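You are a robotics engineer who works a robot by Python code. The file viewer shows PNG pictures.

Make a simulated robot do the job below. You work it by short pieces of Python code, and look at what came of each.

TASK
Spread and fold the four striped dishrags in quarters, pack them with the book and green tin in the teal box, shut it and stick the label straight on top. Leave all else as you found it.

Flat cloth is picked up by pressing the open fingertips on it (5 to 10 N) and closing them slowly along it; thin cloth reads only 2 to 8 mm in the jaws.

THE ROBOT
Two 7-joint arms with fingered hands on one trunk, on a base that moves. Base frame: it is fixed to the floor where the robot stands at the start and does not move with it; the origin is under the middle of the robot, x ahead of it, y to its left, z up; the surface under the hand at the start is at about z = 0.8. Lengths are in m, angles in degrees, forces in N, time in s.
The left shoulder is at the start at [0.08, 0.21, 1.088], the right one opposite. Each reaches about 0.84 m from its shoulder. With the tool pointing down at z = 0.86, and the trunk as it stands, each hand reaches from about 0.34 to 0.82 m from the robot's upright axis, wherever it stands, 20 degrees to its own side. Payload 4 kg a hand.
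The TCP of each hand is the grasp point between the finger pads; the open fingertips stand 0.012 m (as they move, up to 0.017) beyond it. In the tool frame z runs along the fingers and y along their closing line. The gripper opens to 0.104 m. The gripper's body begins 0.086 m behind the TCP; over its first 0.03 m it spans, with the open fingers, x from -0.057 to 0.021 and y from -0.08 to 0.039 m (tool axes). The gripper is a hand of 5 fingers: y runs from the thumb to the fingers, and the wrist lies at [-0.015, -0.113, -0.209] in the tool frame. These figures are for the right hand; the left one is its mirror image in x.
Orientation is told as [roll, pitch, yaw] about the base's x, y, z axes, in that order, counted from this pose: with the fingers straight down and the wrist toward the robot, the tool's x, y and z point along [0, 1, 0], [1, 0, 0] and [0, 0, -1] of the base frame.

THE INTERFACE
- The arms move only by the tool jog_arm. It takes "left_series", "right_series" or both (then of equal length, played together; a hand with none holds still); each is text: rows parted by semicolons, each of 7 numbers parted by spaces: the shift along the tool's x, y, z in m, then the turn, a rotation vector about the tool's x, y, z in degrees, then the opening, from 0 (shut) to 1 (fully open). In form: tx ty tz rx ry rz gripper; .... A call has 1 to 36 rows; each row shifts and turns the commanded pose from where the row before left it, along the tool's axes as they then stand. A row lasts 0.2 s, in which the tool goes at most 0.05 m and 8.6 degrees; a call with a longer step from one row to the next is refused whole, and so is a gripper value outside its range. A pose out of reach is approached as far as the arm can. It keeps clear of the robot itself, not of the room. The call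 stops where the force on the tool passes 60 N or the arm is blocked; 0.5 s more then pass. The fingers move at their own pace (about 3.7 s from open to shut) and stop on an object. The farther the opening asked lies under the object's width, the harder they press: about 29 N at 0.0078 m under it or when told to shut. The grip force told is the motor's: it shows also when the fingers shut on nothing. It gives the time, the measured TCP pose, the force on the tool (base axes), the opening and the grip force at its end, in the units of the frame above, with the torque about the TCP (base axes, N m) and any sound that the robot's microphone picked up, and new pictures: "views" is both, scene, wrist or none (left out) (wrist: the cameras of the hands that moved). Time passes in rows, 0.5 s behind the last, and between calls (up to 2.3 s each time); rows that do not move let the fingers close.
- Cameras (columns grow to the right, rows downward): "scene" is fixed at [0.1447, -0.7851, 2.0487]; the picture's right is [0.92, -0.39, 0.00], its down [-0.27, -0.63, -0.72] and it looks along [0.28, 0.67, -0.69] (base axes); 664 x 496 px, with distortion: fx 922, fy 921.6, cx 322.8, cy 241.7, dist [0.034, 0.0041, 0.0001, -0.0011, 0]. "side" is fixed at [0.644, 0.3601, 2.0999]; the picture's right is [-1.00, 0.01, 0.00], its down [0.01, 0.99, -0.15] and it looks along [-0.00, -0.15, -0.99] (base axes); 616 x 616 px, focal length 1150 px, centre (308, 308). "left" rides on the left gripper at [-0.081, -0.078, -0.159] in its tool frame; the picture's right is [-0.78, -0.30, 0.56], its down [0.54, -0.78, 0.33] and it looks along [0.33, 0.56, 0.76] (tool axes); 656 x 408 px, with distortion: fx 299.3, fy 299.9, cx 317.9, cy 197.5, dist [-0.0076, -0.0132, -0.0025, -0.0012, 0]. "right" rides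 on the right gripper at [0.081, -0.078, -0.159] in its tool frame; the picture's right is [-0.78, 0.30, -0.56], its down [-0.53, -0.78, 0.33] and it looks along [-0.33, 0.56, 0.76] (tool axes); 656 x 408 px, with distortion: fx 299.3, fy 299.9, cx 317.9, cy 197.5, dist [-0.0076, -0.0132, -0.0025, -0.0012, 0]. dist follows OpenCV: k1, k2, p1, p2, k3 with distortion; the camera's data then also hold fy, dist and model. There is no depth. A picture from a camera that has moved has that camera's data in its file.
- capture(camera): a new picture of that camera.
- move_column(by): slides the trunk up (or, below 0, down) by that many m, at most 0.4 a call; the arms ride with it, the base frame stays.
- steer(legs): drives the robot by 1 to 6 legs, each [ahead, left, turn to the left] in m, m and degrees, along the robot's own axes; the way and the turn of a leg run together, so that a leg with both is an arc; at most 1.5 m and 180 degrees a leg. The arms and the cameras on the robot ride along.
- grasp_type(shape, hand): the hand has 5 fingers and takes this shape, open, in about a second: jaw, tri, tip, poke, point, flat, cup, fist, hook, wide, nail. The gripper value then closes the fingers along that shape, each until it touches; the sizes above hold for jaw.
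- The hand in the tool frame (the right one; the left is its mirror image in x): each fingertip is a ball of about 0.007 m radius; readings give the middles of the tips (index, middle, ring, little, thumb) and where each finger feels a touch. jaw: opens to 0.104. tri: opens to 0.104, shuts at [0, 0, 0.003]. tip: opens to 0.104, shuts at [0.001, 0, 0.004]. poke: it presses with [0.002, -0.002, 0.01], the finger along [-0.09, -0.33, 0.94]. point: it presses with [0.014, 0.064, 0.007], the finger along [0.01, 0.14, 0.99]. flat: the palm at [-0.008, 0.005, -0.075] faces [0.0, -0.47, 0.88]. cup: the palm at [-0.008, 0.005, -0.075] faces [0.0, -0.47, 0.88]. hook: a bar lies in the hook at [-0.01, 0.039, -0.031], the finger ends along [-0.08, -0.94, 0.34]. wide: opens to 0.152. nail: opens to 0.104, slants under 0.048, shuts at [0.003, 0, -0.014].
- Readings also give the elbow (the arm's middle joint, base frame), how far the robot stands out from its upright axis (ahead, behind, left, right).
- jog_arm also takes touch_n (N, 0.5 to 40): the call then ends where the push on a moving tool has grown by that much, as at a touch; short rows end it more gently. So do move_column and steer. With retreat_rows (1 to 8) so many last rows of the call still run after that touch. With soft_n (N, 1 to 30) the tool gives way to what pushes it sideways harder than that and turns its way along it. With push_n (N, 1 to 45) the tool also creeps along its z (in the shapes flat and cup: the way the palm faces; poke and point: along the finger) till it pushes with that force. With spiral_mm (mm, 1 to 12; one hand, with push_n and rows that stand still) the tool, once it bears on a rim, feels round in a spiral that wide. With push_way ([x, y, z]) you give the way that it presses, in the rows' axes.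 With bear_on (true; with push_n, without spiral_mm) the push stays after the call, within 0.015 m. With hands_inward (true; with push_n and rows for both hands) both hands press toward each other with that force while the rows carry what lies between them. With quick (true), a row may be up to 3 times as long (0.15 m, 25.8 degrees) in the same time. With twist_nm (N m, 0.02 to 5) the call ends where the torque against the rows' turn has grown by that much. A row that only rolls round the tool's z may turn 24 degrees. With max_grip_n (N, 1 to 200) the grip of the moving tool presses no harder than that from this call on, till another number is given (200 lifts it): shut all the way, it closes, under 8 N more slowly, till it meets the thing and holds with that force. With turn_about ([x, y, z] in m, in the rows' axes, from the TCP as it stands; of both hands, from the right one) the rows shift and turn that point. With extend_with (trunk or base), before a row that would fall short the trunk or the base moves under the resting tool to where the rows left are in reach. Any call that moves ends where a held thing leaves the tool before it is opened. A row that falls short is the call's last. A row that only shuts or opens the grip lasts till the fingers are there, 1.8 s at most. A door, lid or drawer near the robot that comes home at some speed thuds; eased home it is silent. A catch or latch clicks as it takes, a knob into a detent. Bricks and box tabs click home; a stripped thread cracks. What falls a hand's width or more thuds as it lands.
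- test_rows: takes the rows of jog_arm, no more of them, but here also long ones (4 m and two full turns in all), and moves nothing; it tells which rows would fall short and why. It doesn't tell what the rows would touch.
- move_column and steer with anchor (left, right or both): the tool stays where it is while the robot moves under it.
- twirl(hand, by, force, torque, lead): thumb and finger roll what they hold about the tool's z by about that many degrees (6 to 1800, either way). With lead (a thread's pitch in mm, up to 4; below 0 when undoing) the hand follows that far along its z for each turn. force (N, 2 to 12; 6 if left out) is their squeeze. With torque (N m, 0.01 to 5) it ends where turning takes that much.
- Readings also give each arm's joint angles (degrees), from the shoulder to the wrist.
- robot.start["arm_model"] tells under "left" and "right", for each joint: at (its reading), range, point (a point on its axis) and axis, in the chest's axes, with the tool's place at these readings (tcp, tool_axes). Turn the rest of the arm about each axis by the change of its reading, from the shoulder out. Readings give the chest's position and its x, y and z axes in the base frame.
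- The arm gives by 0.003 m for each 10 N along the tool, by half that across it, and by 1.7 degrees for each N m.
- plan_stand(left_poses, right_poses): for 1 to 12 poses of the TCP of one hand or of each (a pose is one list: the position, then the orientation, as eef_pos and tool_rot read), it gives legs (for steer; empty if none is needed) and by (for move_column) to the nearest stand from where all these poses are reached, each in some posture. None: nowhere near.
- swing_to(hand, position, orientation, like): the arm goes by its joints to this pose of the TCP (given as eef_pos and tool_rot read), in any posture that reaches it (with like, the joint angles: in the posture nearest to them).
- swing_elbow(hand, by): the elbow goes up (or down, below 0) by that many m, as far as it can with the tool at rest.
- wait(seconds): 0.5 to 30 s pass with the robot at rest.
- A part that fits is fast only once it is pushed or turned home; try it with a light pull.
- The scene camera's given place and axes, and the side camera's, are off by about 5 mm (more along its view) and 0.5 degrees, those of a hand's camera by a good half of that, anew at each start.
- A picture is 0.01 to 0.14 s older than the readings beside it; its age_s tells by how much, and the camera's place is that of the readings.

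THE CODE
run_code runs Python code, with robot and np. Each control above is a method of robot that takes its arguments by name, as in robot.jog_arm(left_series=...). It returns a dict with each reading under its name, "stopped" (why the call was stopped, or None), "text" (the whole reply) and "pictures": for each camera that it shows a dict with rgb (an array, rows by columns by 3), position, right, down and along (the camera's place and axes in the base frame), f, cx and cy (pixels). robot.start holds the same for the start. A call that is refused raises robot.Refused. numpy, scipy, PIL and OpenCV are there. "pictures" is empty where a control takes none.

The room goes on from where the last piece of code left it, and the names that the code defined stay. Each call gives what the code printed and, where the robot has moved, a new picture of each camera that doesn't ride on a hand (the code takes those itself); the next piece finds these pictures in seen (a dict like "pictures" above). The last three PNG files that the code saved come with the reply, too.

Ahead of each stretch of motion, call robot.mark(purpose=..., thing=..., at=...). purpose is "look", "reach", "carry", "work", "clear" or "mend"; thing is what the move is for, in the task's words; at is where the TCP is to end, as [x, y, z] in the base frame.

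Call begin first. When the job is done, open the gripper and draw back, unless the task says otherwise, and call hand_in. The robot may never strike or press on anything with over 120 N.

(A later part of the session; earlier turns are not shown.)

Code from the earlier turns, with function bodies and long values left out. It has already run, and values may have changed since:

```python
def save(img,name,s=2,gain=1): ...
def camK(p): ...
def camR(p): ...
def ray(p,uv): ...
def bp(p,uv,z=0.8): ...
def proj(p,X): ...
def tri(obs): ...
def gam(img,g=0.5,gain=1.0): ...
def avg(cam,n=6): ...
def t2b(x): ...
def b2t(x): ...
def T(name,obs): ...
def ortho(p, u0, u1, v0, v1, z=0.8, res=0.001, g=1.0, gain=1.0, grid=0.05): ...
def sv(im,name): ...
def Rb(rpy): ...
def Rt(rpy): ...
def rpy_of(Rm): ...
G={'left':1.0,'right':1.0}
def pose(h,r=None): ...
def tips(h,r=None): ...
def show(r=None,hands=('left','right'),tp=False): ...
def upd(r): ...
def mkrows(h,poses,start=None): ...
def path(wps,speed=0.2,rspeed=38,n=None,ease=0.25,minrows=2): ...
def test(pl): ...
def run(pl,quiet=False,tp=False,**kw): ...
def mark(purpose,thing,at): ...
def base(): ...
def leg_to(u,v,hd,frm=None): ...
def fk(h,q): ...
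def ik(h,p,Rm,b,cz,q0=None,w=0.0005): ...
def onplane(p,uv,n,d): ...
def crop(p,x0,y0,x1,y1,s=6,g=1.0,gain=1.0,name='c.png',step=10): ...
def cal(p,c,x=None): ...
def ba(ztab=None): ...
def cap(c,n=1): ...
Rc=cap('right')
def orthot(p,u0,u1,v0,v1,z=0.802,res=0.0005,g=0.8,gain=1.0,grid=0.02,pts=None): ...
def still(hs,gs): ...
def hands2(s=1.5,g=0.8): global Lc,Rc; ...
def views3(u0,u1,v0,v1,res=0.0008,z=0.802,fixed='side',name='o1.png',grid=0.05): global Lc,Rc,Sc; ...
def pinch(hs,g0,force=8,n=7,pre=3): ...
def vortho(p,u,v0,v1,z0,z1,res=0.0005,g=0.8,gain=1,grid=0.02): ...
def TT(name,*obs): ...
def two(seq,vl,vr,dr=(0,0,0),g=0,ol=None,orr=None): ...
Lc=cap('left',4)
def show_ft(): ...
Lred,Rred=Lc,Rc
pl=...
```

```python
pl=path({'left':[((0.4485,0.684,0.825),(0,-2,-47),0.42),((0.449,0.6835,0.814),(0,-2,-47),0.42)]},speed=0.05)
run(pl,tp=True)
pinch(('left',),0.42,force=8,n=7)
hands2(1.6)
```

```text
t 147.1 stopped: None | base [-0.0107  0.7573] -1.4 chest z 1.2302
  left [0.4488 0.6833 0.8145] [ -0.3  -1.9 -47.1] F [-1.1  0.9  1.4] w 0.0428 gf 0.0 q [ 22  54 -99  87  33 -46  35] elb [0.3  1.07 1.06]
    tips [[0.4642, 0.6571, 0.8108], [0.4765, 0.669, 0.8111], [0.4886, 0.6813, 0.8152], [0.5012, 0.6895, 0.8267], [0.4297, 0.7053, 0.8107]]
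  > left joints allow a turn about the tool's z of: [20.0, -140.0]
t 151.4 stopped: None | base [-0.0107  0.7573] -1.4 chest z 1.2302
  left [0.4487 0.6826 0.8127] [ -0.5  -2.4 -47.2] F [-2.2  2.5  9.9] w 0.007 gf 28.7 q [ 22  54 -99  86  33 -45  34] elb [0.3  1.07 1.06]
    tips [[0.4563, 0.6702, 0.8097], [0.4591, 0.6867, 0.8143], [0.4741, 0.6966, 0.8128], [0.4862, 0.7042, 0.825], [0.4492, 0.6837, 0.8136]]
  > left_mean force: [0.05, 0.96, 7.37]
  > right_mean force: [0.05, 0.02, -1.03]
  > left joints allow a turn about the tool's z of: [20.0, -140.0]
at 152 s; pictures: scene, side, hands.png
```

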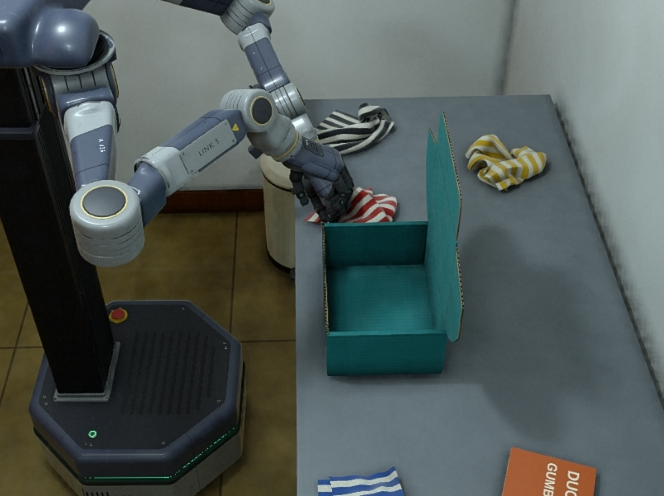

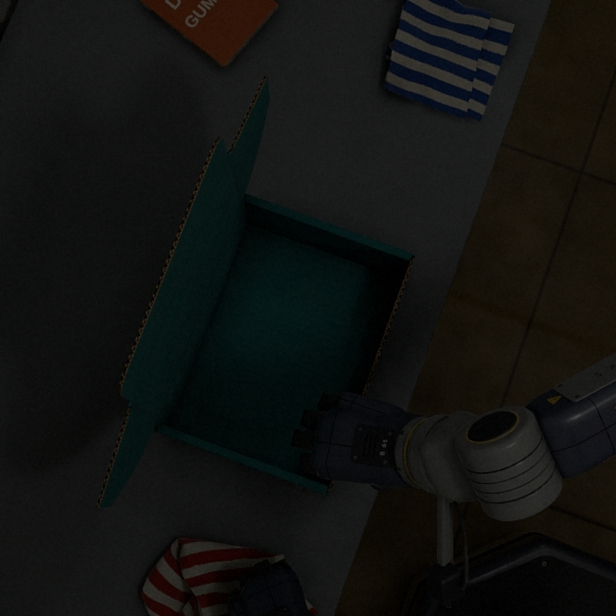

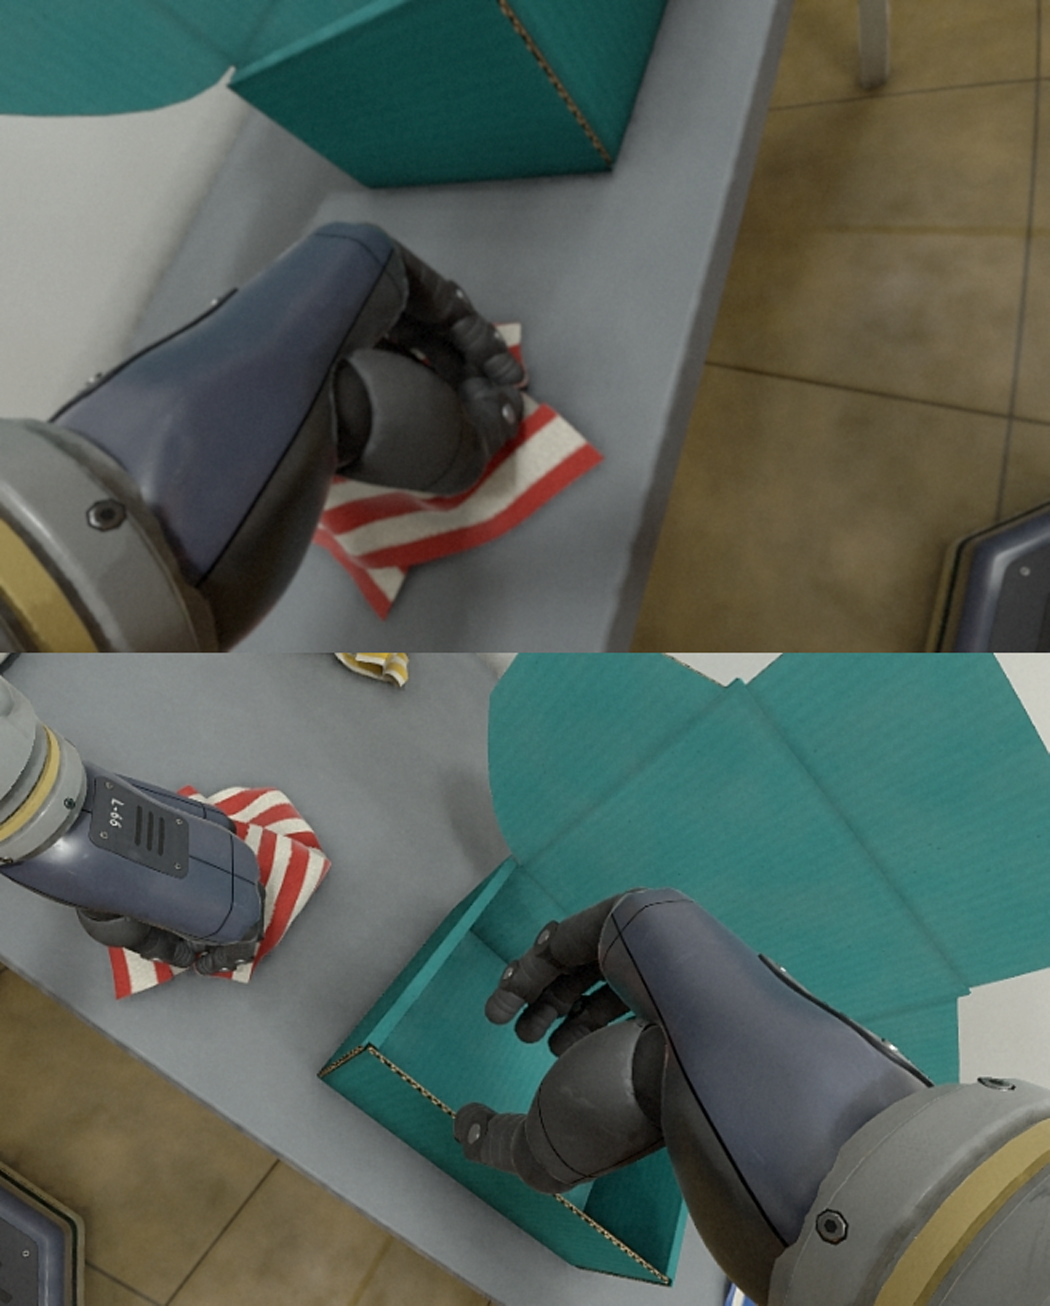

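```python
mark('mend','red striped dishrag',(0.52,0.705,0.875))
pl=path({'left':[((0.455,0.685,0.845),(0,-2,-52),0),((0.485,0.695,0.872),(0,-2,-72),0),((0.52,0.705,0.878),(0,-2,-90),0)]},speed=0.06,rspeed=25)
run(pl,tp=True)
hands2(1.6)
```

```text
t 152.4 stopped: stopped in row 2 (left hand): the held thing left the tool; the commanded pose is now the measured one | base [-0.0107  0.7572] -1.4 chest z 1.2301
  left [0.4495 0.6834 0.8176] [  0.1  -1.9 -47.6] F [-1.2  0.6  0.3] w 0.0 gf 0.0 q [ 22  55 -99  87  34 -46  34] elb [0.3  1.07 1.06]
    tips [[0.4483, 0.6749, 0.8138], [0.4625, 0.6881, 0.814], [0.4722, 0.7007, 0.817], [0.483, 0.71, 0.8294], [0.4613, 0.6722, 0.8237]]
  > left joints allow a turn about the tool's z of: [130.0, -140.0]
  > stopped in row 2 (left hand): the held thing left the tool; the commanded pose is now the measured one
  off goal left [-0.0705 -0.0216 -0.0604]
at 153 s; pictures: scene, side, hands.png
```

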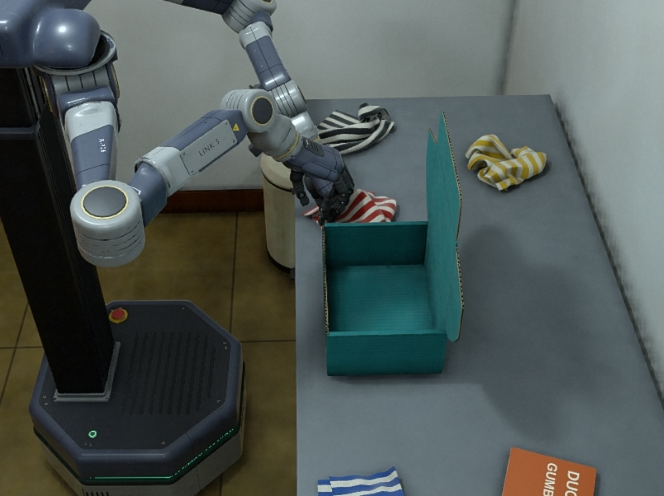

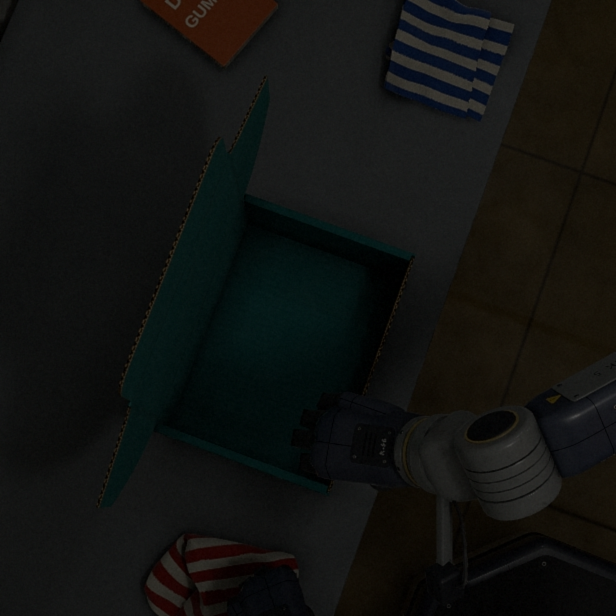

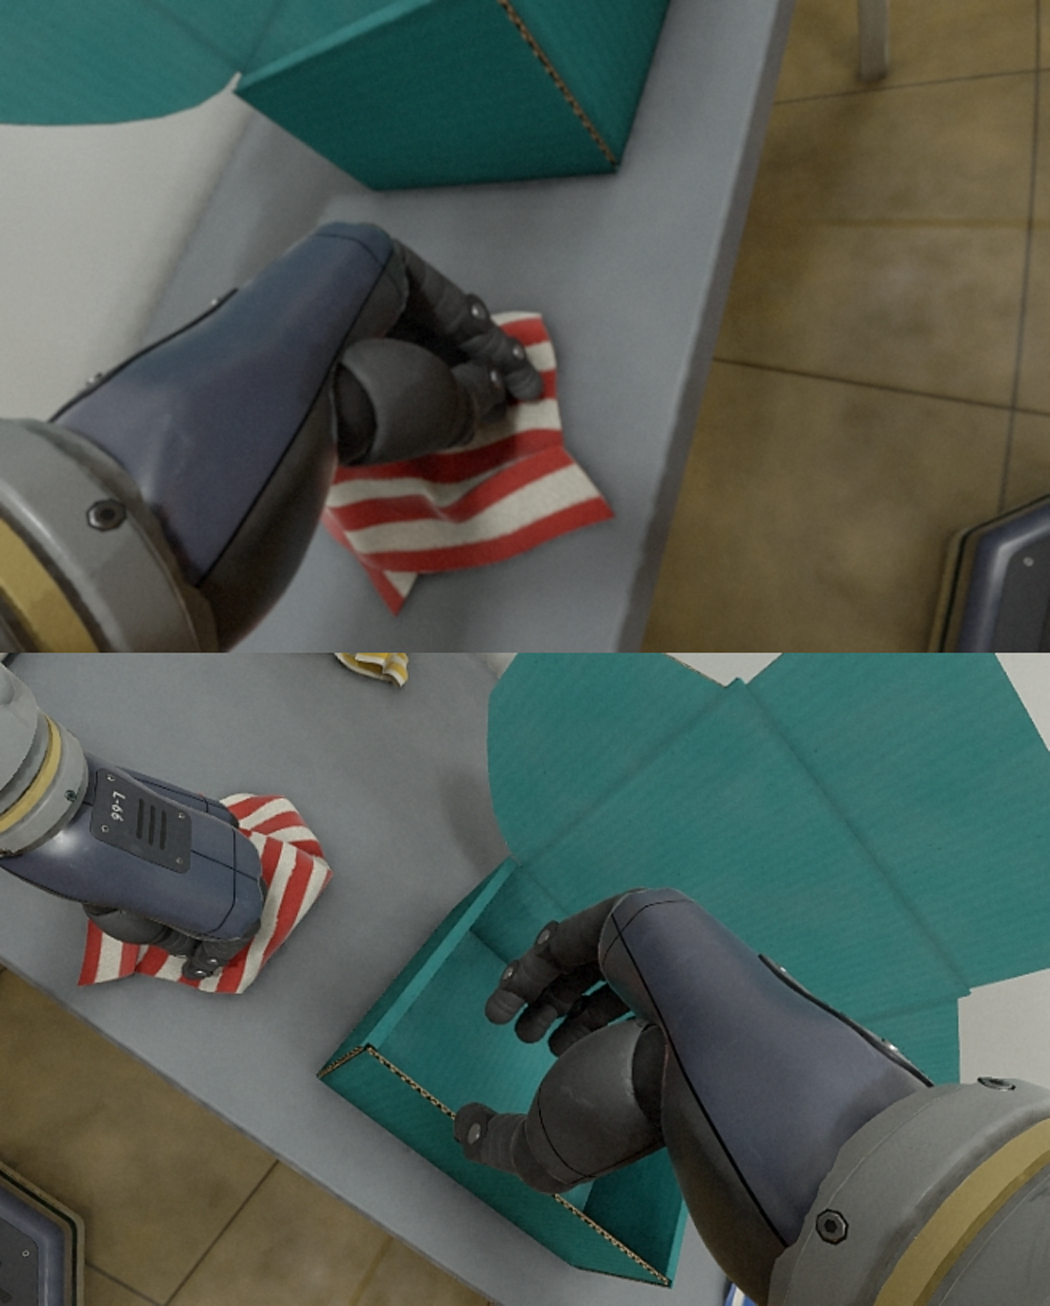

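```python
G['left']=0.0
pl=path({'left':[((0.448,0.685,0.84),(0,-2,-47),0.1),((0.44,0.70,0.865),(0,-2,-47),0.35),((0.438,0.705,0.868),(0,-2,-47),0.44)]},n=8)
run(pl,tp=True,max_grip_n=10)
hands2(1.3)
views3(0.38,0.62,0.61,0.80,res=0.0004,z=0.803,fixed='scene',name='o0.png',grid=0.02)
```

```text
t 155.9 stopped: None | base [-0.0107  0.7573] -1.4 chest z 1.23
  left [0.4383 0.7053 0.868 ] [  0.1  -1.9 -47.1] F [-0.5  1.4  1.3] w 0.0442 gf 0.0 q [ 28  59 -98  98  37 -53  34] elb [0.3  1.1  1.08]
    tips [[0.453, 0.6784, 0.8653], [0.4666, 0.691, 0.8648], [0.4796, 0.7029, 0.869], [0.4909, 0.7116, 0.8814], [0.4195, 0.7281, 0.8639]]
  > left joints allow a turn about the tool's z of: [180.0, -150.0]
at 156 s; pictures: scene, side, hands.png, o0.png
```

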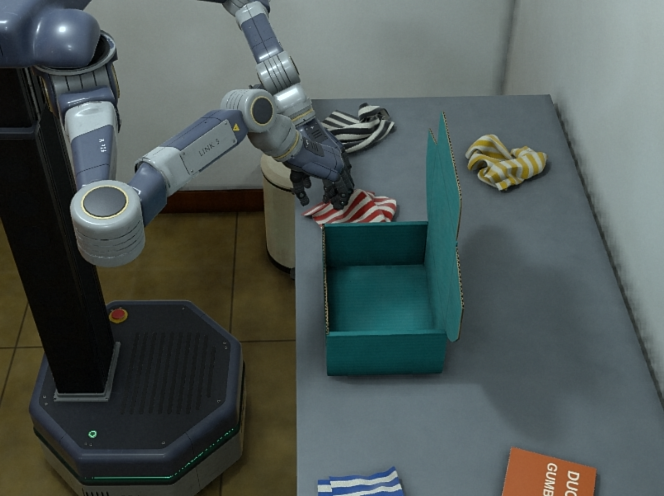

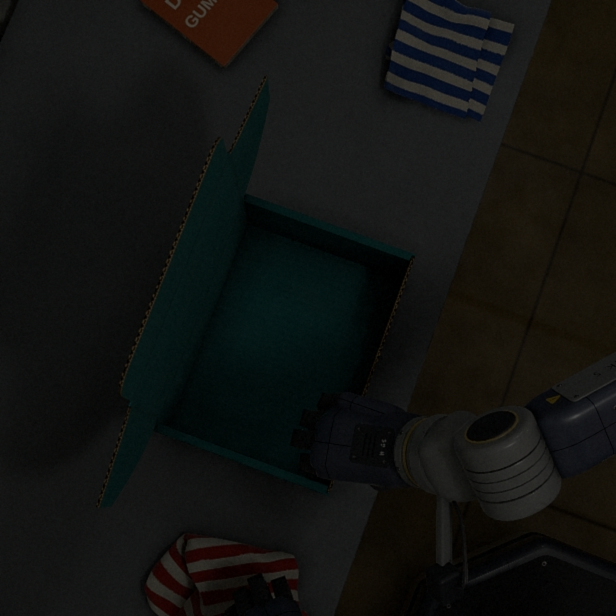

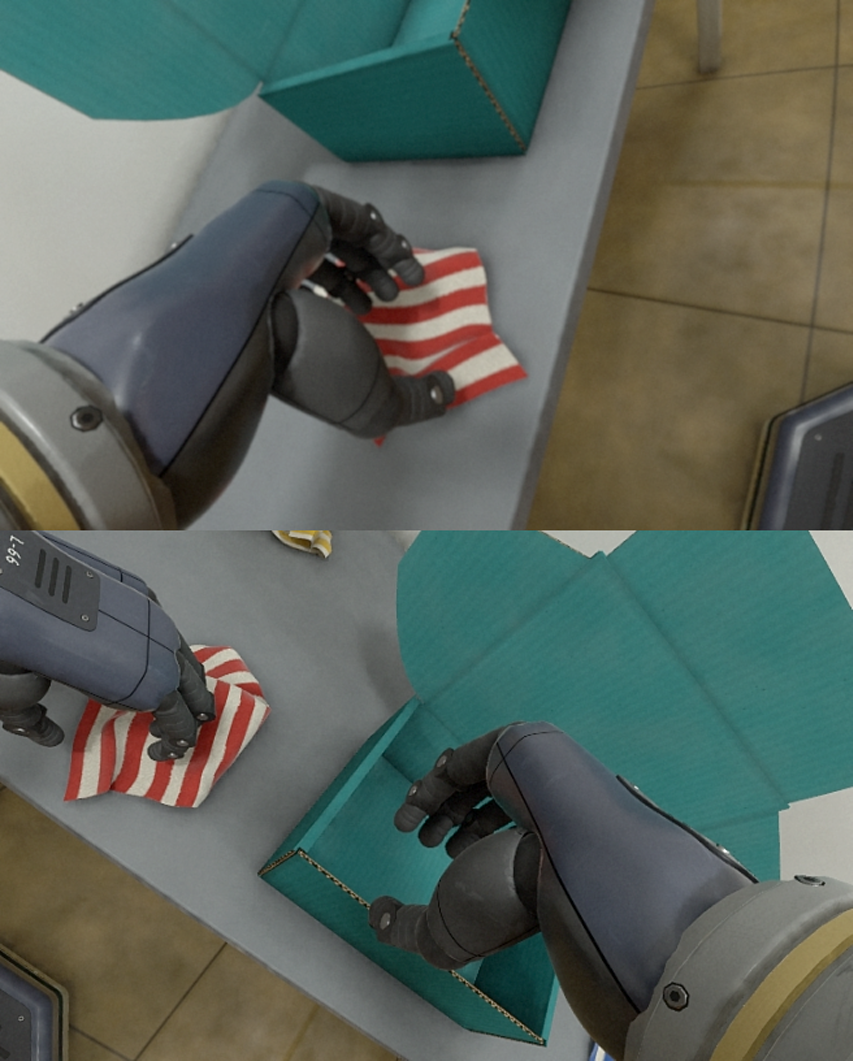

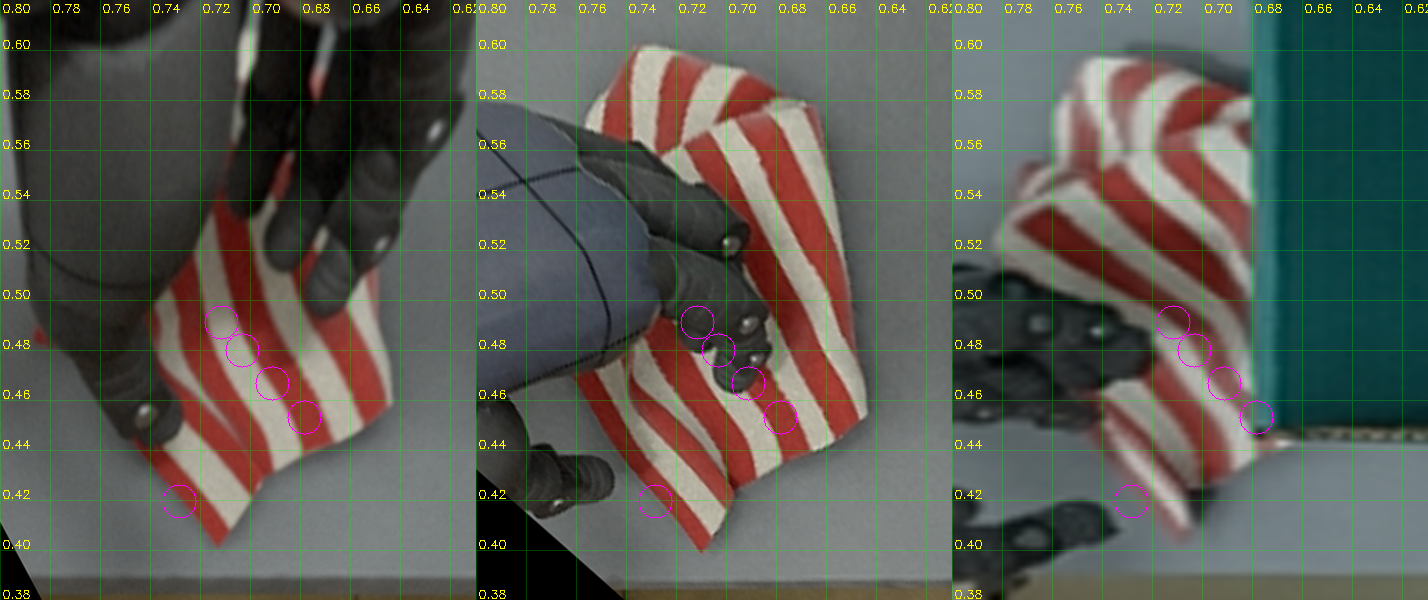

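```python
def pinch(hs,g0,force=8,n=7,pre=2,grip=10):
    gs=[g0]*pre+list(np.linspace(g0,0,n+1)[1:])+[0]
    r=upd(robot.jog_arm(**still(hs,gs),push_n=force,max_grip_n=grip))
    if r['stopped'] and 'left the tool' in r['stopped']:
        print('note:',r['stopped'],[r[h+'_grip_width'] for h in hs])
        g1=min(r[h+'_grip_width'] for h in hs)/0.104
        r=upd(robot.jog_arm(**still(hs,[g1]*2+list(np.linspace(g1,0,4)[1:])+[0]),push_n=force,max_grip_n=grip))
    show(r,hands=hs,tp=True); return r
pl=path({'left':[((0.439,0.709,0.835),(0,-2,-48),0.38),((0.439,0.7085,0.814),(0,-2,-48),0.38)]},speed=0.06)
run(pl,tp=True)
pinch(('left',),0.38,force=7,n=6)
hands2(1.6)
```

```text
t 157.6 stopped: None | base [-0.0107  0.7573] -1.4 chest z 1.2303
  left [0.4394 0.7085 0.8141] [ -0.3  -2.1 -47.6] F [0.3 0.6 1.2] w 0.0403 gf 0.1 q [  29   54 -102   91   33  -45   33] elb [0.28 1.1  1.06]
    tips [[0.4531, 0.6842, 0.8109], [0.4659, 0.6963, 0.8111], [0.4779, 0.7075, 0.8151], [0.4905, 0.7165, 0.8257], [0.4199, 0.7295, 0.8103]]
  > left joints allow a turn about the tool's z of: [20.0, -170.0]
t 160.2 stopped: None | base [-0.0107  0.7573] -1.4 chest z 1.2303
  left [0.4393 0.7067 0.8111] [ -0.3  -2.6 -47.7] F [ 1.7 -0.6  7.7] w 0.0143 gf 9.9 q [  29   53 -102   91   32  -45   33] elb [0.28 1.1  1.05]
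    tips [[0.4416, 0.6955, 0.8094], [0.4559, 0.7057, 0.8096], [0.4671, 0.7184, 0.8107], [0.4792, 0.7269, 0.8233], [0.4356, 0.7092, 0.8109]]
  > left_mean force: [0.6, -0.48, 5.65]
  > right_mean force: [-0.32, 0.89, -1.24]
  > left joints allow a turn about the tool's z of: [20.0, -170.0]
at 160 s; pictures: scene, side, hands.png
```

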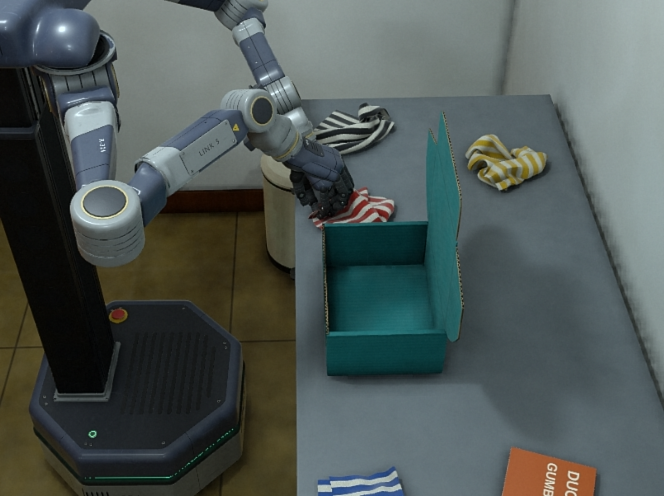

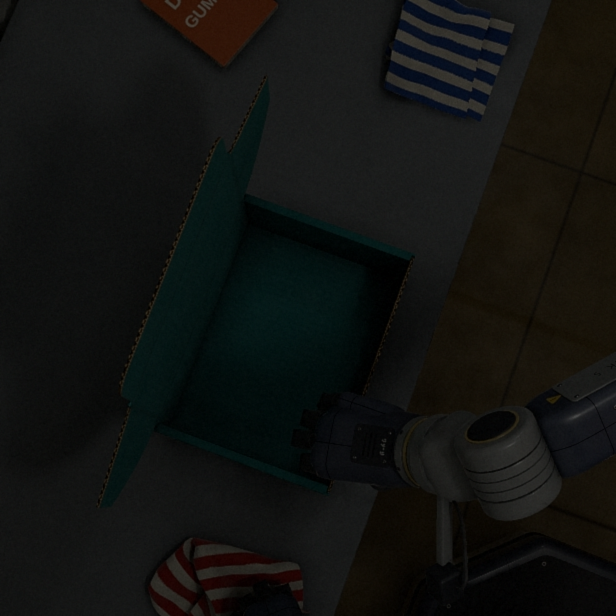

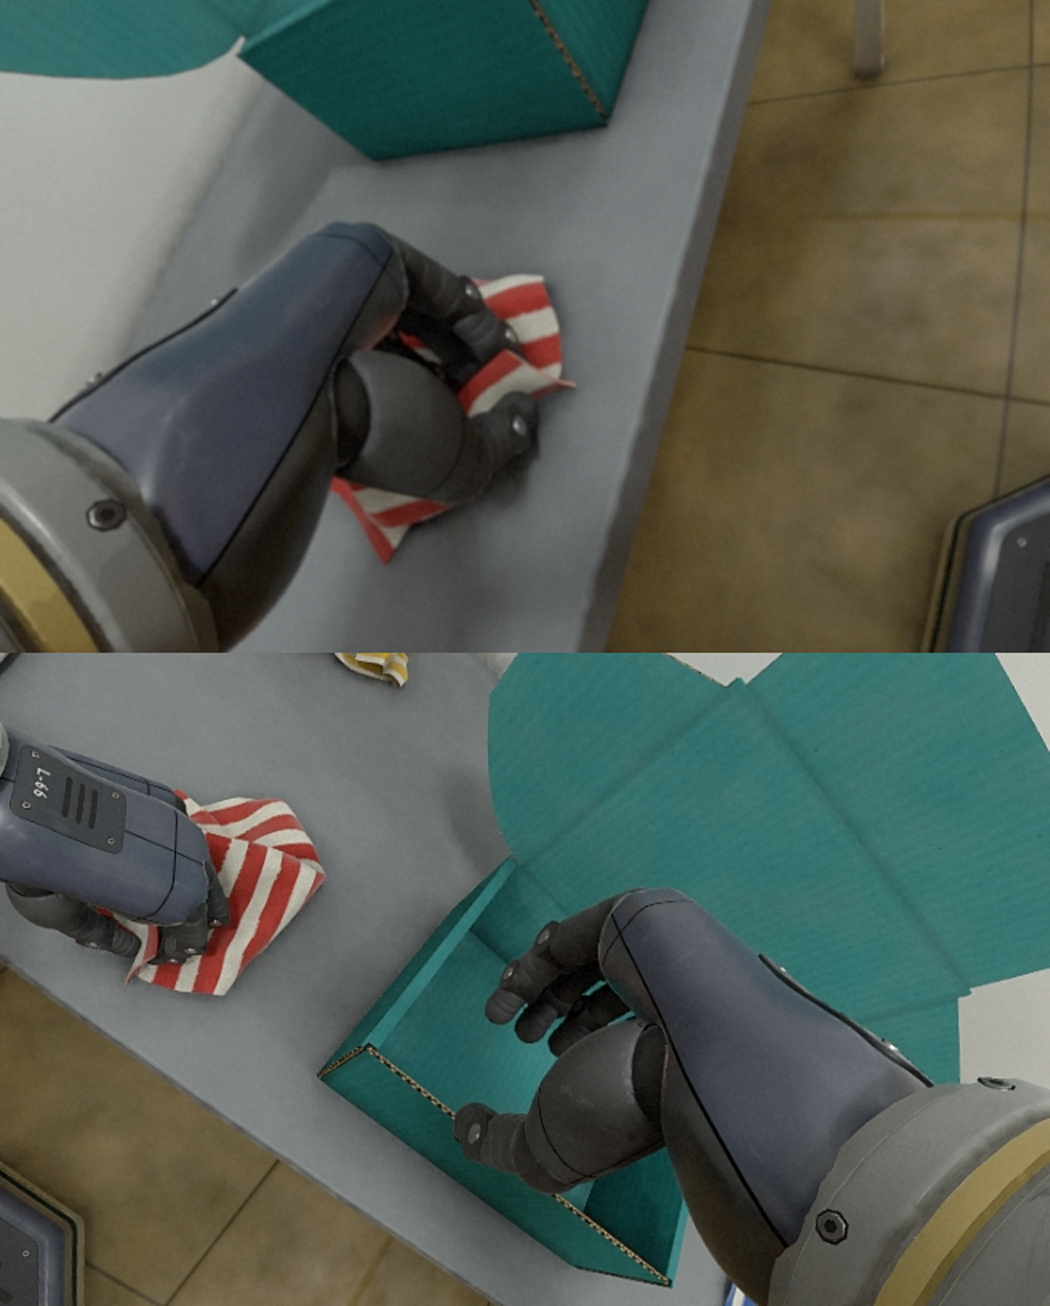

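```python
pl=path({'left':[((0.445,0.705,0.845),(0,-2,-52),0),((0.48,0.70,0.88),(0,-2,-70),0),((0.535,0.70,0.892),(0,-2,-85),0)]},speed=0.06,rspeed=25)
run(pl,tp=True)
hands2(1.6)
```

```text
t 163.9 stopped: None | base [-0.0107  0.7573] -1.4 chest z 1.2304
  left [0.5342 0.7    0.8895] [ -0.2  -1.4 -85.3] F [-0.4  1.   0.1] w 0.0087 gf 9.7 q [ 15  70 -86  59 100 -55 -50] elb [0.35 1.05 1.13]
    tips [[0.5292, 0.6893, 0.8866], [0.5448, 0.6903, 0.8862], [0.5614, 0.695, 0.8894], [0.5778, 0.6964, 0.9012], [0.5331, 0.7046, 0.8883]]
  > left joints allow a turn about the tool's z of: [50.0, -180.0]
  off goal left [-0.0008 -0.     -0.0025]
at 164 s; pictures: scene, side, hands.png
```

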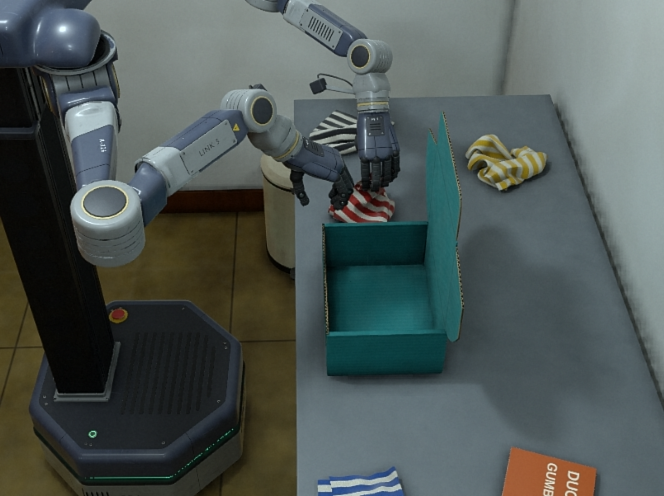

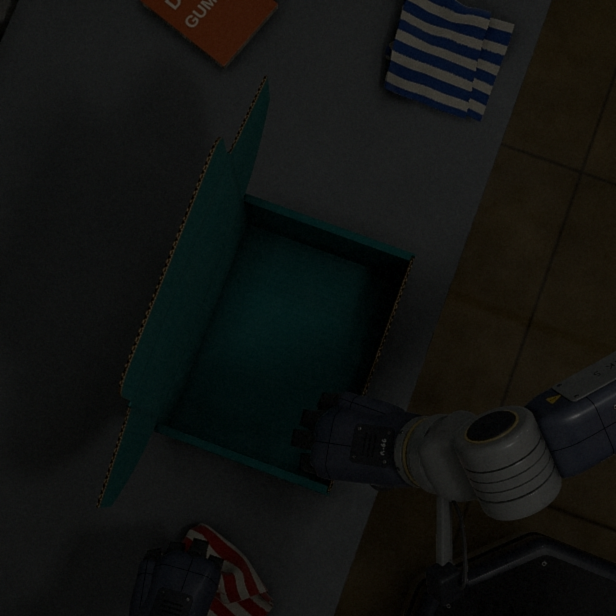

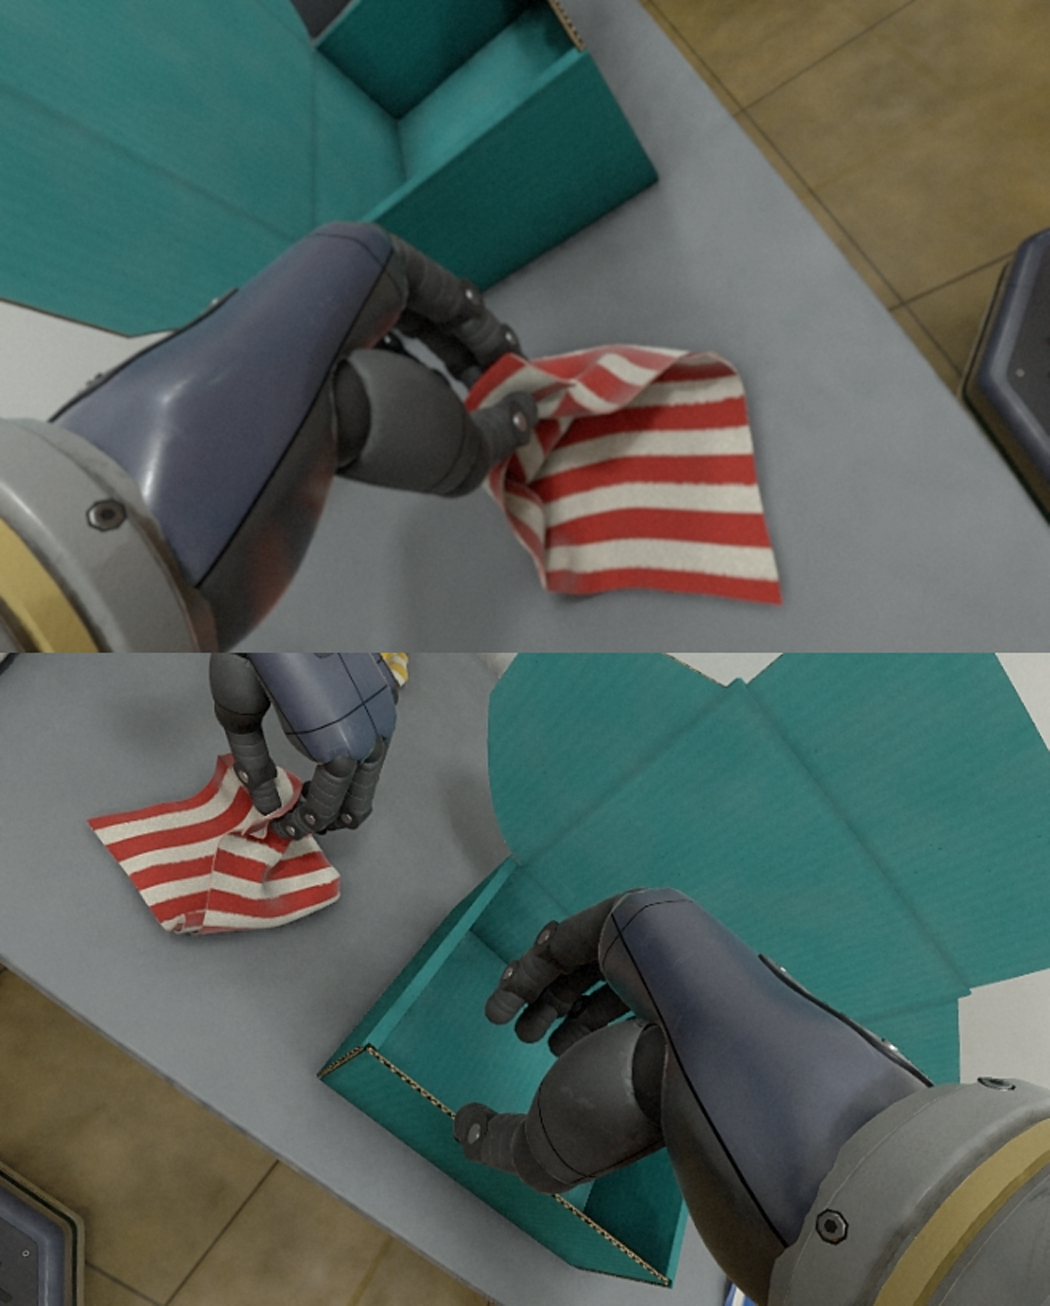

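```python
views3(0.42,0.64,0.62,0.82,res=0.0004,z=0.808,fixed='scene',name='o0.png',grid=0.02)
def P2(name,l,r,s=1.6):
    return TT(name,(Lc,np.array(l)/s),(Rc,(np.array(r)-[0,408*s])/s))
P2('2nd corner',(781,603),(87,821)); P2('2nd far',(548,594),(218,757)); P2('near fold',(740,372),(168,934))
```

```text
2nd corner [0.4862 0.7953 0.7898] [[2.7, 0.5], [1.8, -0.3]]
2nd far [0.5665 0.7684 0.8372] [[3.5, -0.4], [1.8, -1.2]]
near fold [0.4565 0.7019 0.8027] [[1.9, -0.0], [1.4, -0.4]]
at 164 s; pictures: o0.png
```

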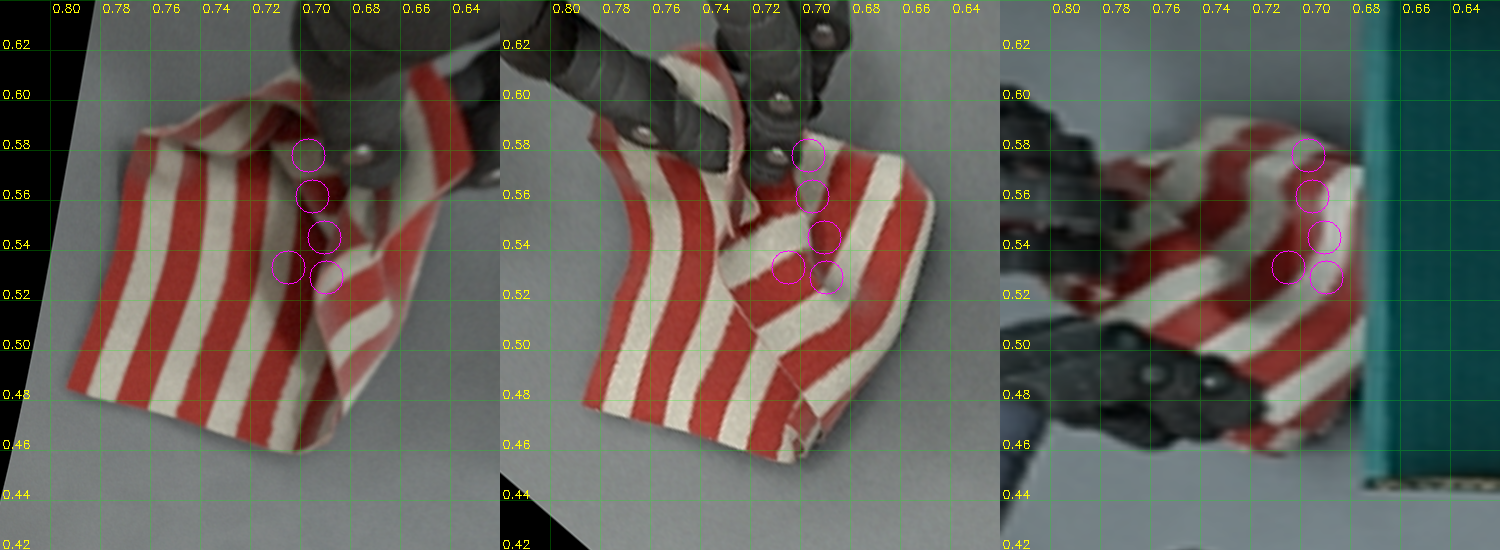

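```python
mark('mend','red striped dishrag',(0.494,0.772,0.83))
pl=path({'left':[((0.535,0.735,0.885),(0,-2,-95),0),((0.51,0.765,0.855),(0,0,-103),0),((0.494,0.774,0.83),(0,2,-105),0)]},speed=0.06,rspeed=25)
run(pl,tp=True)
hands2(1.6)
```

```text
t 167.1 stopped: None | base [-0.0107  0.7573] -1.4 chest z 1.2309
  left [0.4945 0.7737 0.8291] [   0.3    1.7 -104.8] F [-0.2  1.7  1.2] w 0.0087 gf 10.2 q [ 22  64 -89  59 102 -65 -76] elb [0.32 1.08 1.1 ]
    tips [[0.4863, 0.7655, 0.8256], [0.5014, 0.7612, 0.8253], [0.5185, 0.7599, 0.8288], [0.5342, 0.7552, 0.8408], [0.4929, 0.7782, 0.828]]
  > left joints allow a turn about the tool's z of: [70.0, -240.0]
at 167 s; pictures: scene, side, hands.png
```

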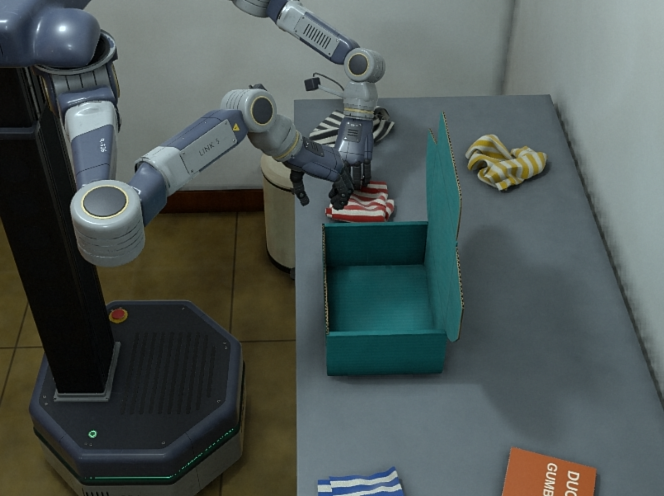

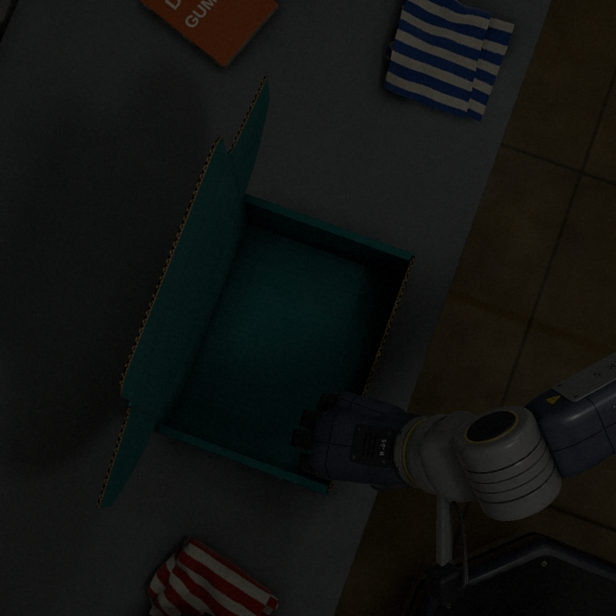

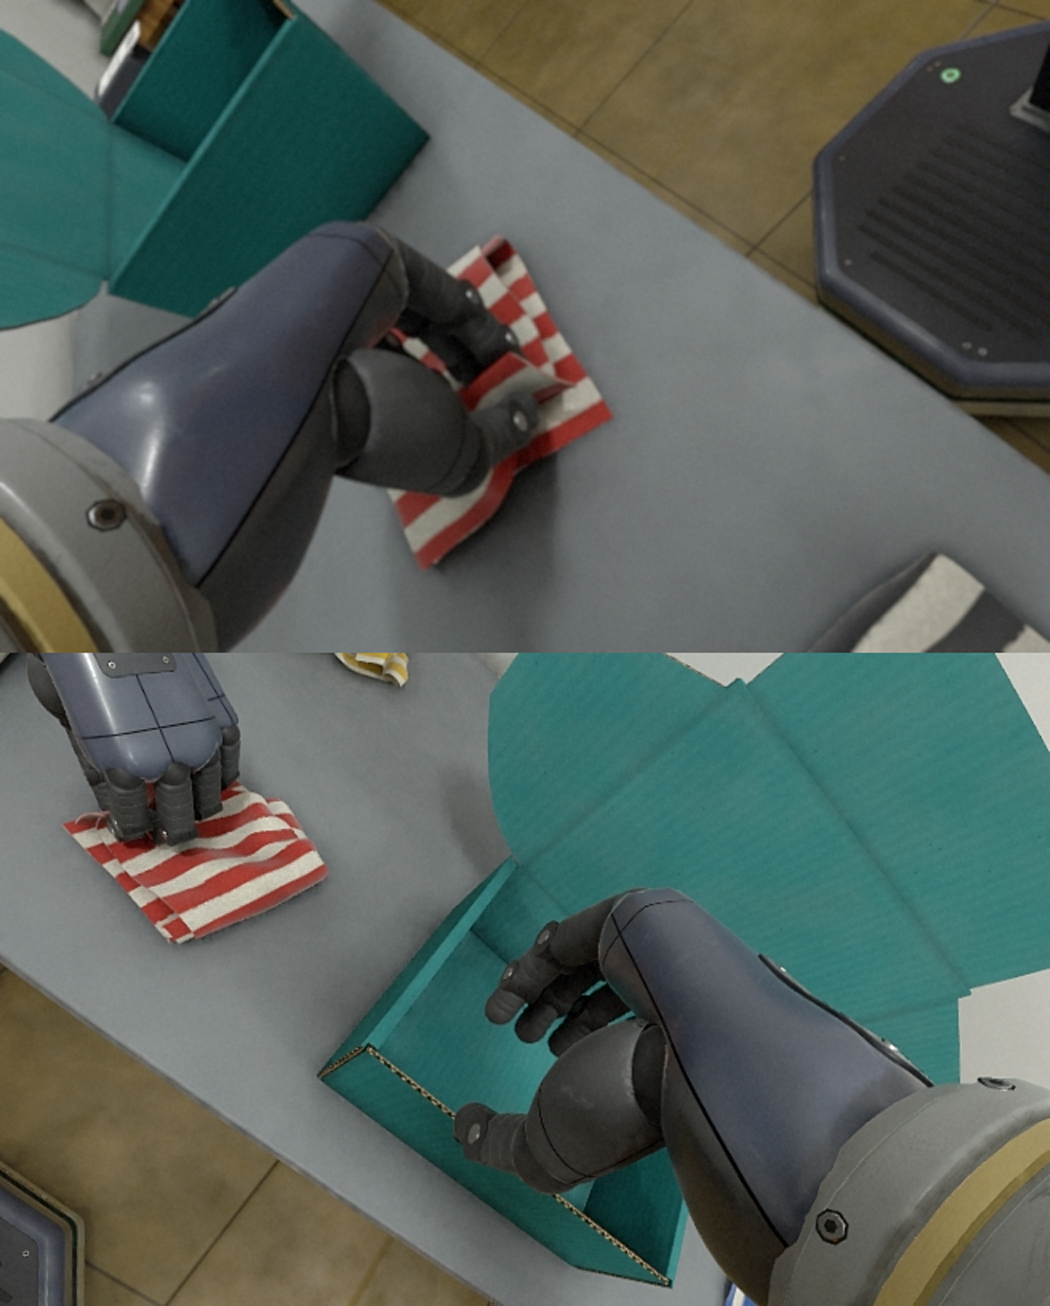

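```python
mark('clear','red striped dishrag',(0.49,0.79,0.88))
p,Rm=pose('left')
run({'left':[(p+np.array([0.003*s,0.012*s,0.002*s]),Rm,0.08+0.27*s) for s in (0.25,0.5,0.75,1,1)]},quiet=True)
mark('reach','black striped dishrag',(0.44,0.98,0.93))
pl=path({'left':[((0.497,0.79,0.87),(0,0,-102),0.35),((0.47,0.88,0.94),(0,0,-60),0.4),((0.42,1.0,0.96),(0,0,-25),0.45)]},speed=0.16)
test(pl);run(pl,tp=True)
hands2(1.6)
views3(0.42,0.64,0.62,0.84,res=0.0005,z=0.81,fixed='scene',name='o0.png',grid=0.02)
```

```text
TEST 16 rows: every row is in reach
left fingertips at the last pose, as now bent (base frame): [[0.769, 0.756, 0.957], [0.781, 0.768, 0.957], [0.794, 0.779, 0.961], [0.806, 0.787, 0.973], [0.738, 0.797, 0.958]]
t 172.4 stopped: None | base [-0.0107  0.7573] -1.4 chest z 1.2298
  left [0.4206 0.9998 0.9605] [ -0.1   0.  -25.3] F [-1.3  1.2  0.7] w 0.0456 gf 0.0 q [ 84  78 -97 119  67 -54  15] elb [0.1  1.26 1.17]
    tips [[0.4446, 0.9813, 0.9559], [0.4533, 0.9962, 0.9565], [0.4595, 1.0129, 0.9597], [0.4681, 1.0245, 0.9723], [0.393, 1.0122, 0.9578]]
  > left joints allow a turn about the tool's z of: [190.0, -140.0]
at 172 s; pictures: scene, side, hands.png, o0.png
```

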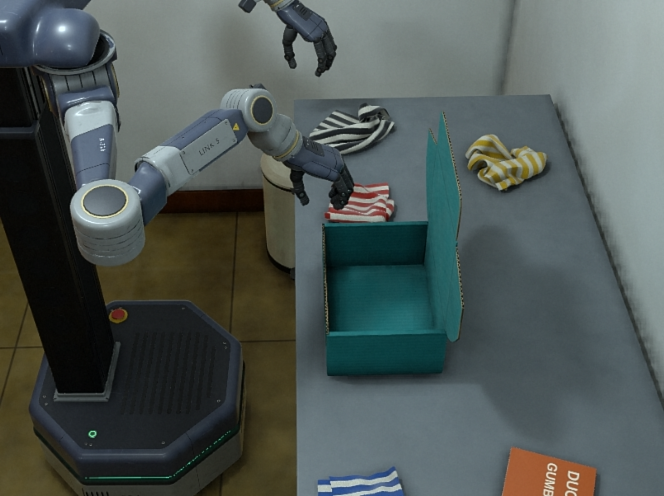

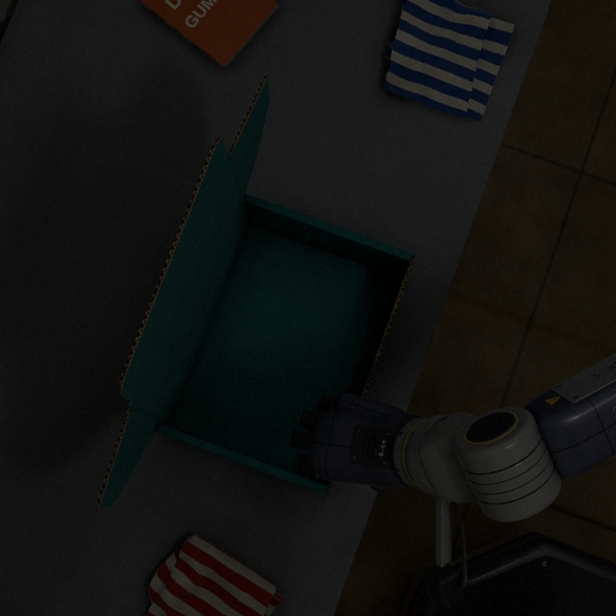

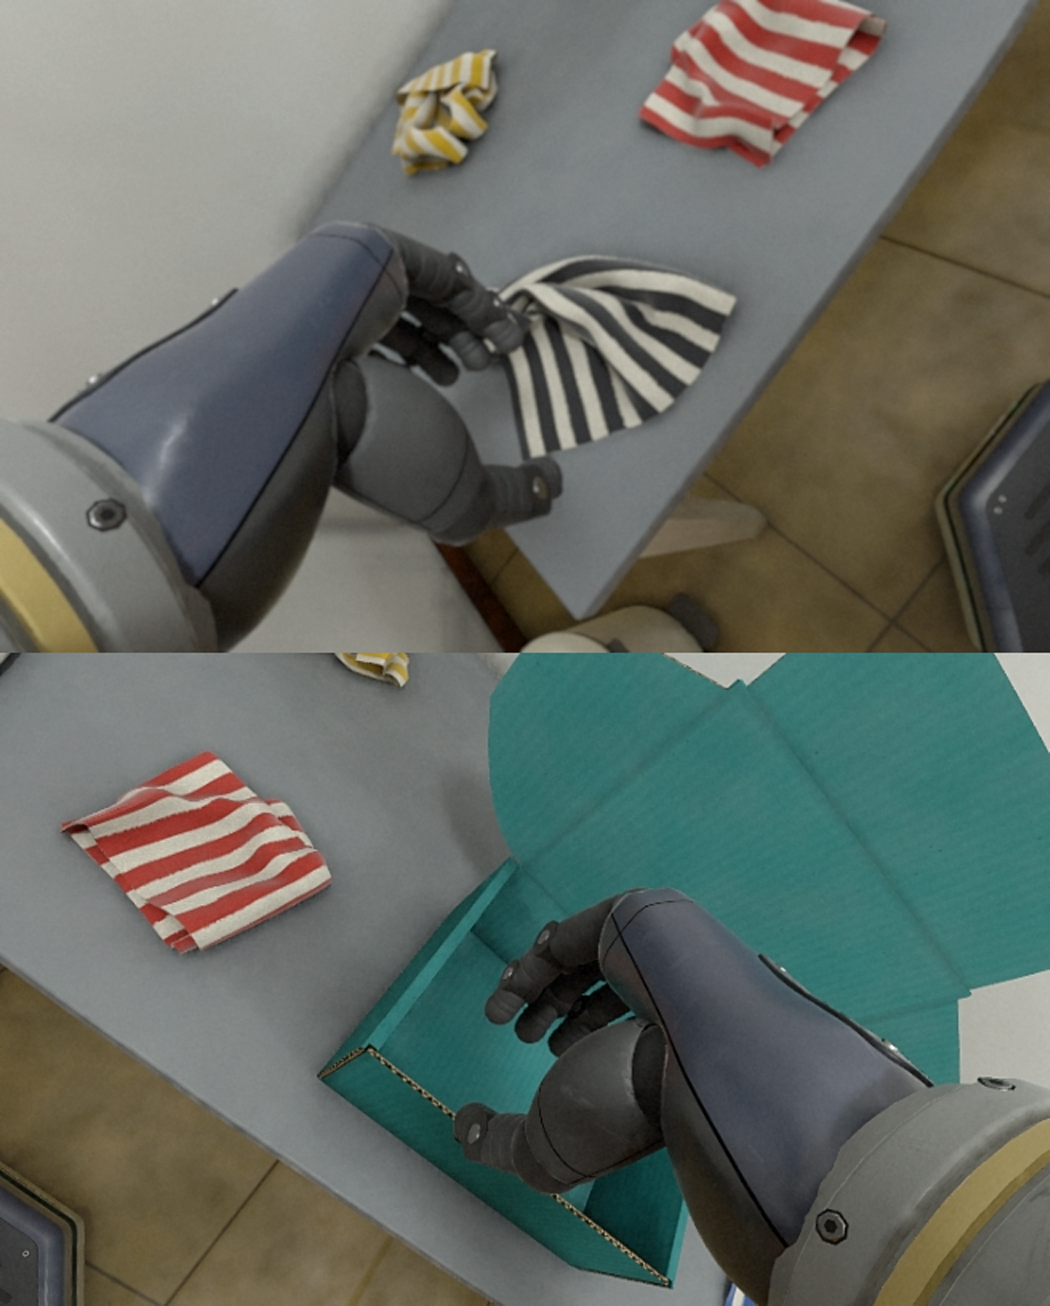

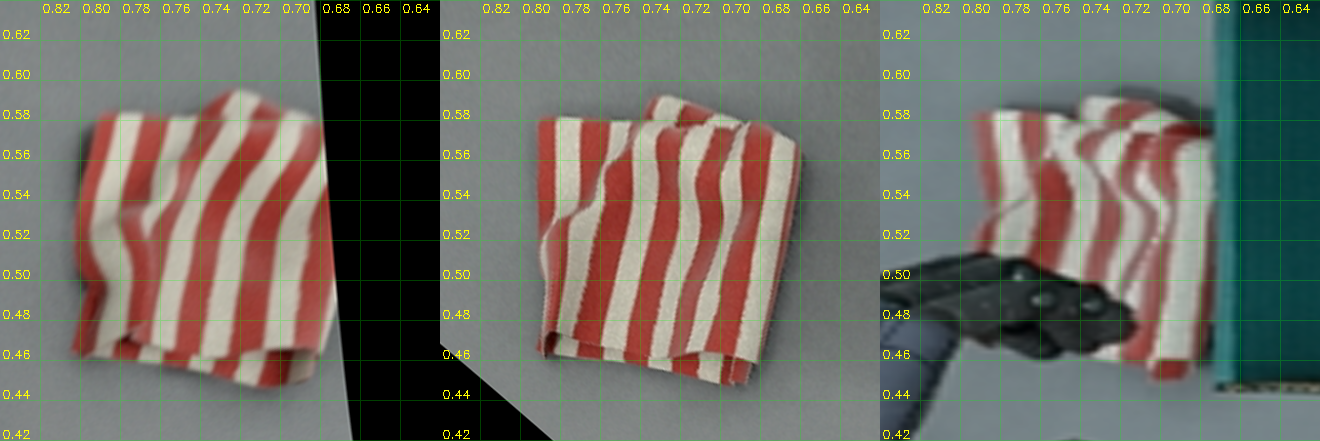

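```python
Lc=cap('left',4);SCc=cap('scene',5)
a=crop(Lc,295,145,475,300,s=6,g=0.7,name='c.png'); b=crop(SCc,300,92,404,165,s=10,g=0.7,name='c2.png')
sv(np.hstack([orthot(Lc,0.38,0.66,0.84,1.12,res=0.0005,z=0.803),orthot(cal(Lred,'left',np.zeros(6)),0.38,0.66,0.84,1.12,res=0.0005,z=0.803),orthot(SCc,0.38,0.66,0.84,1.12,res=0.0005,z=0.803)]),'o1.png')
```

```text
at 172 s; pictures: c.png, c2.png, o1.png
```

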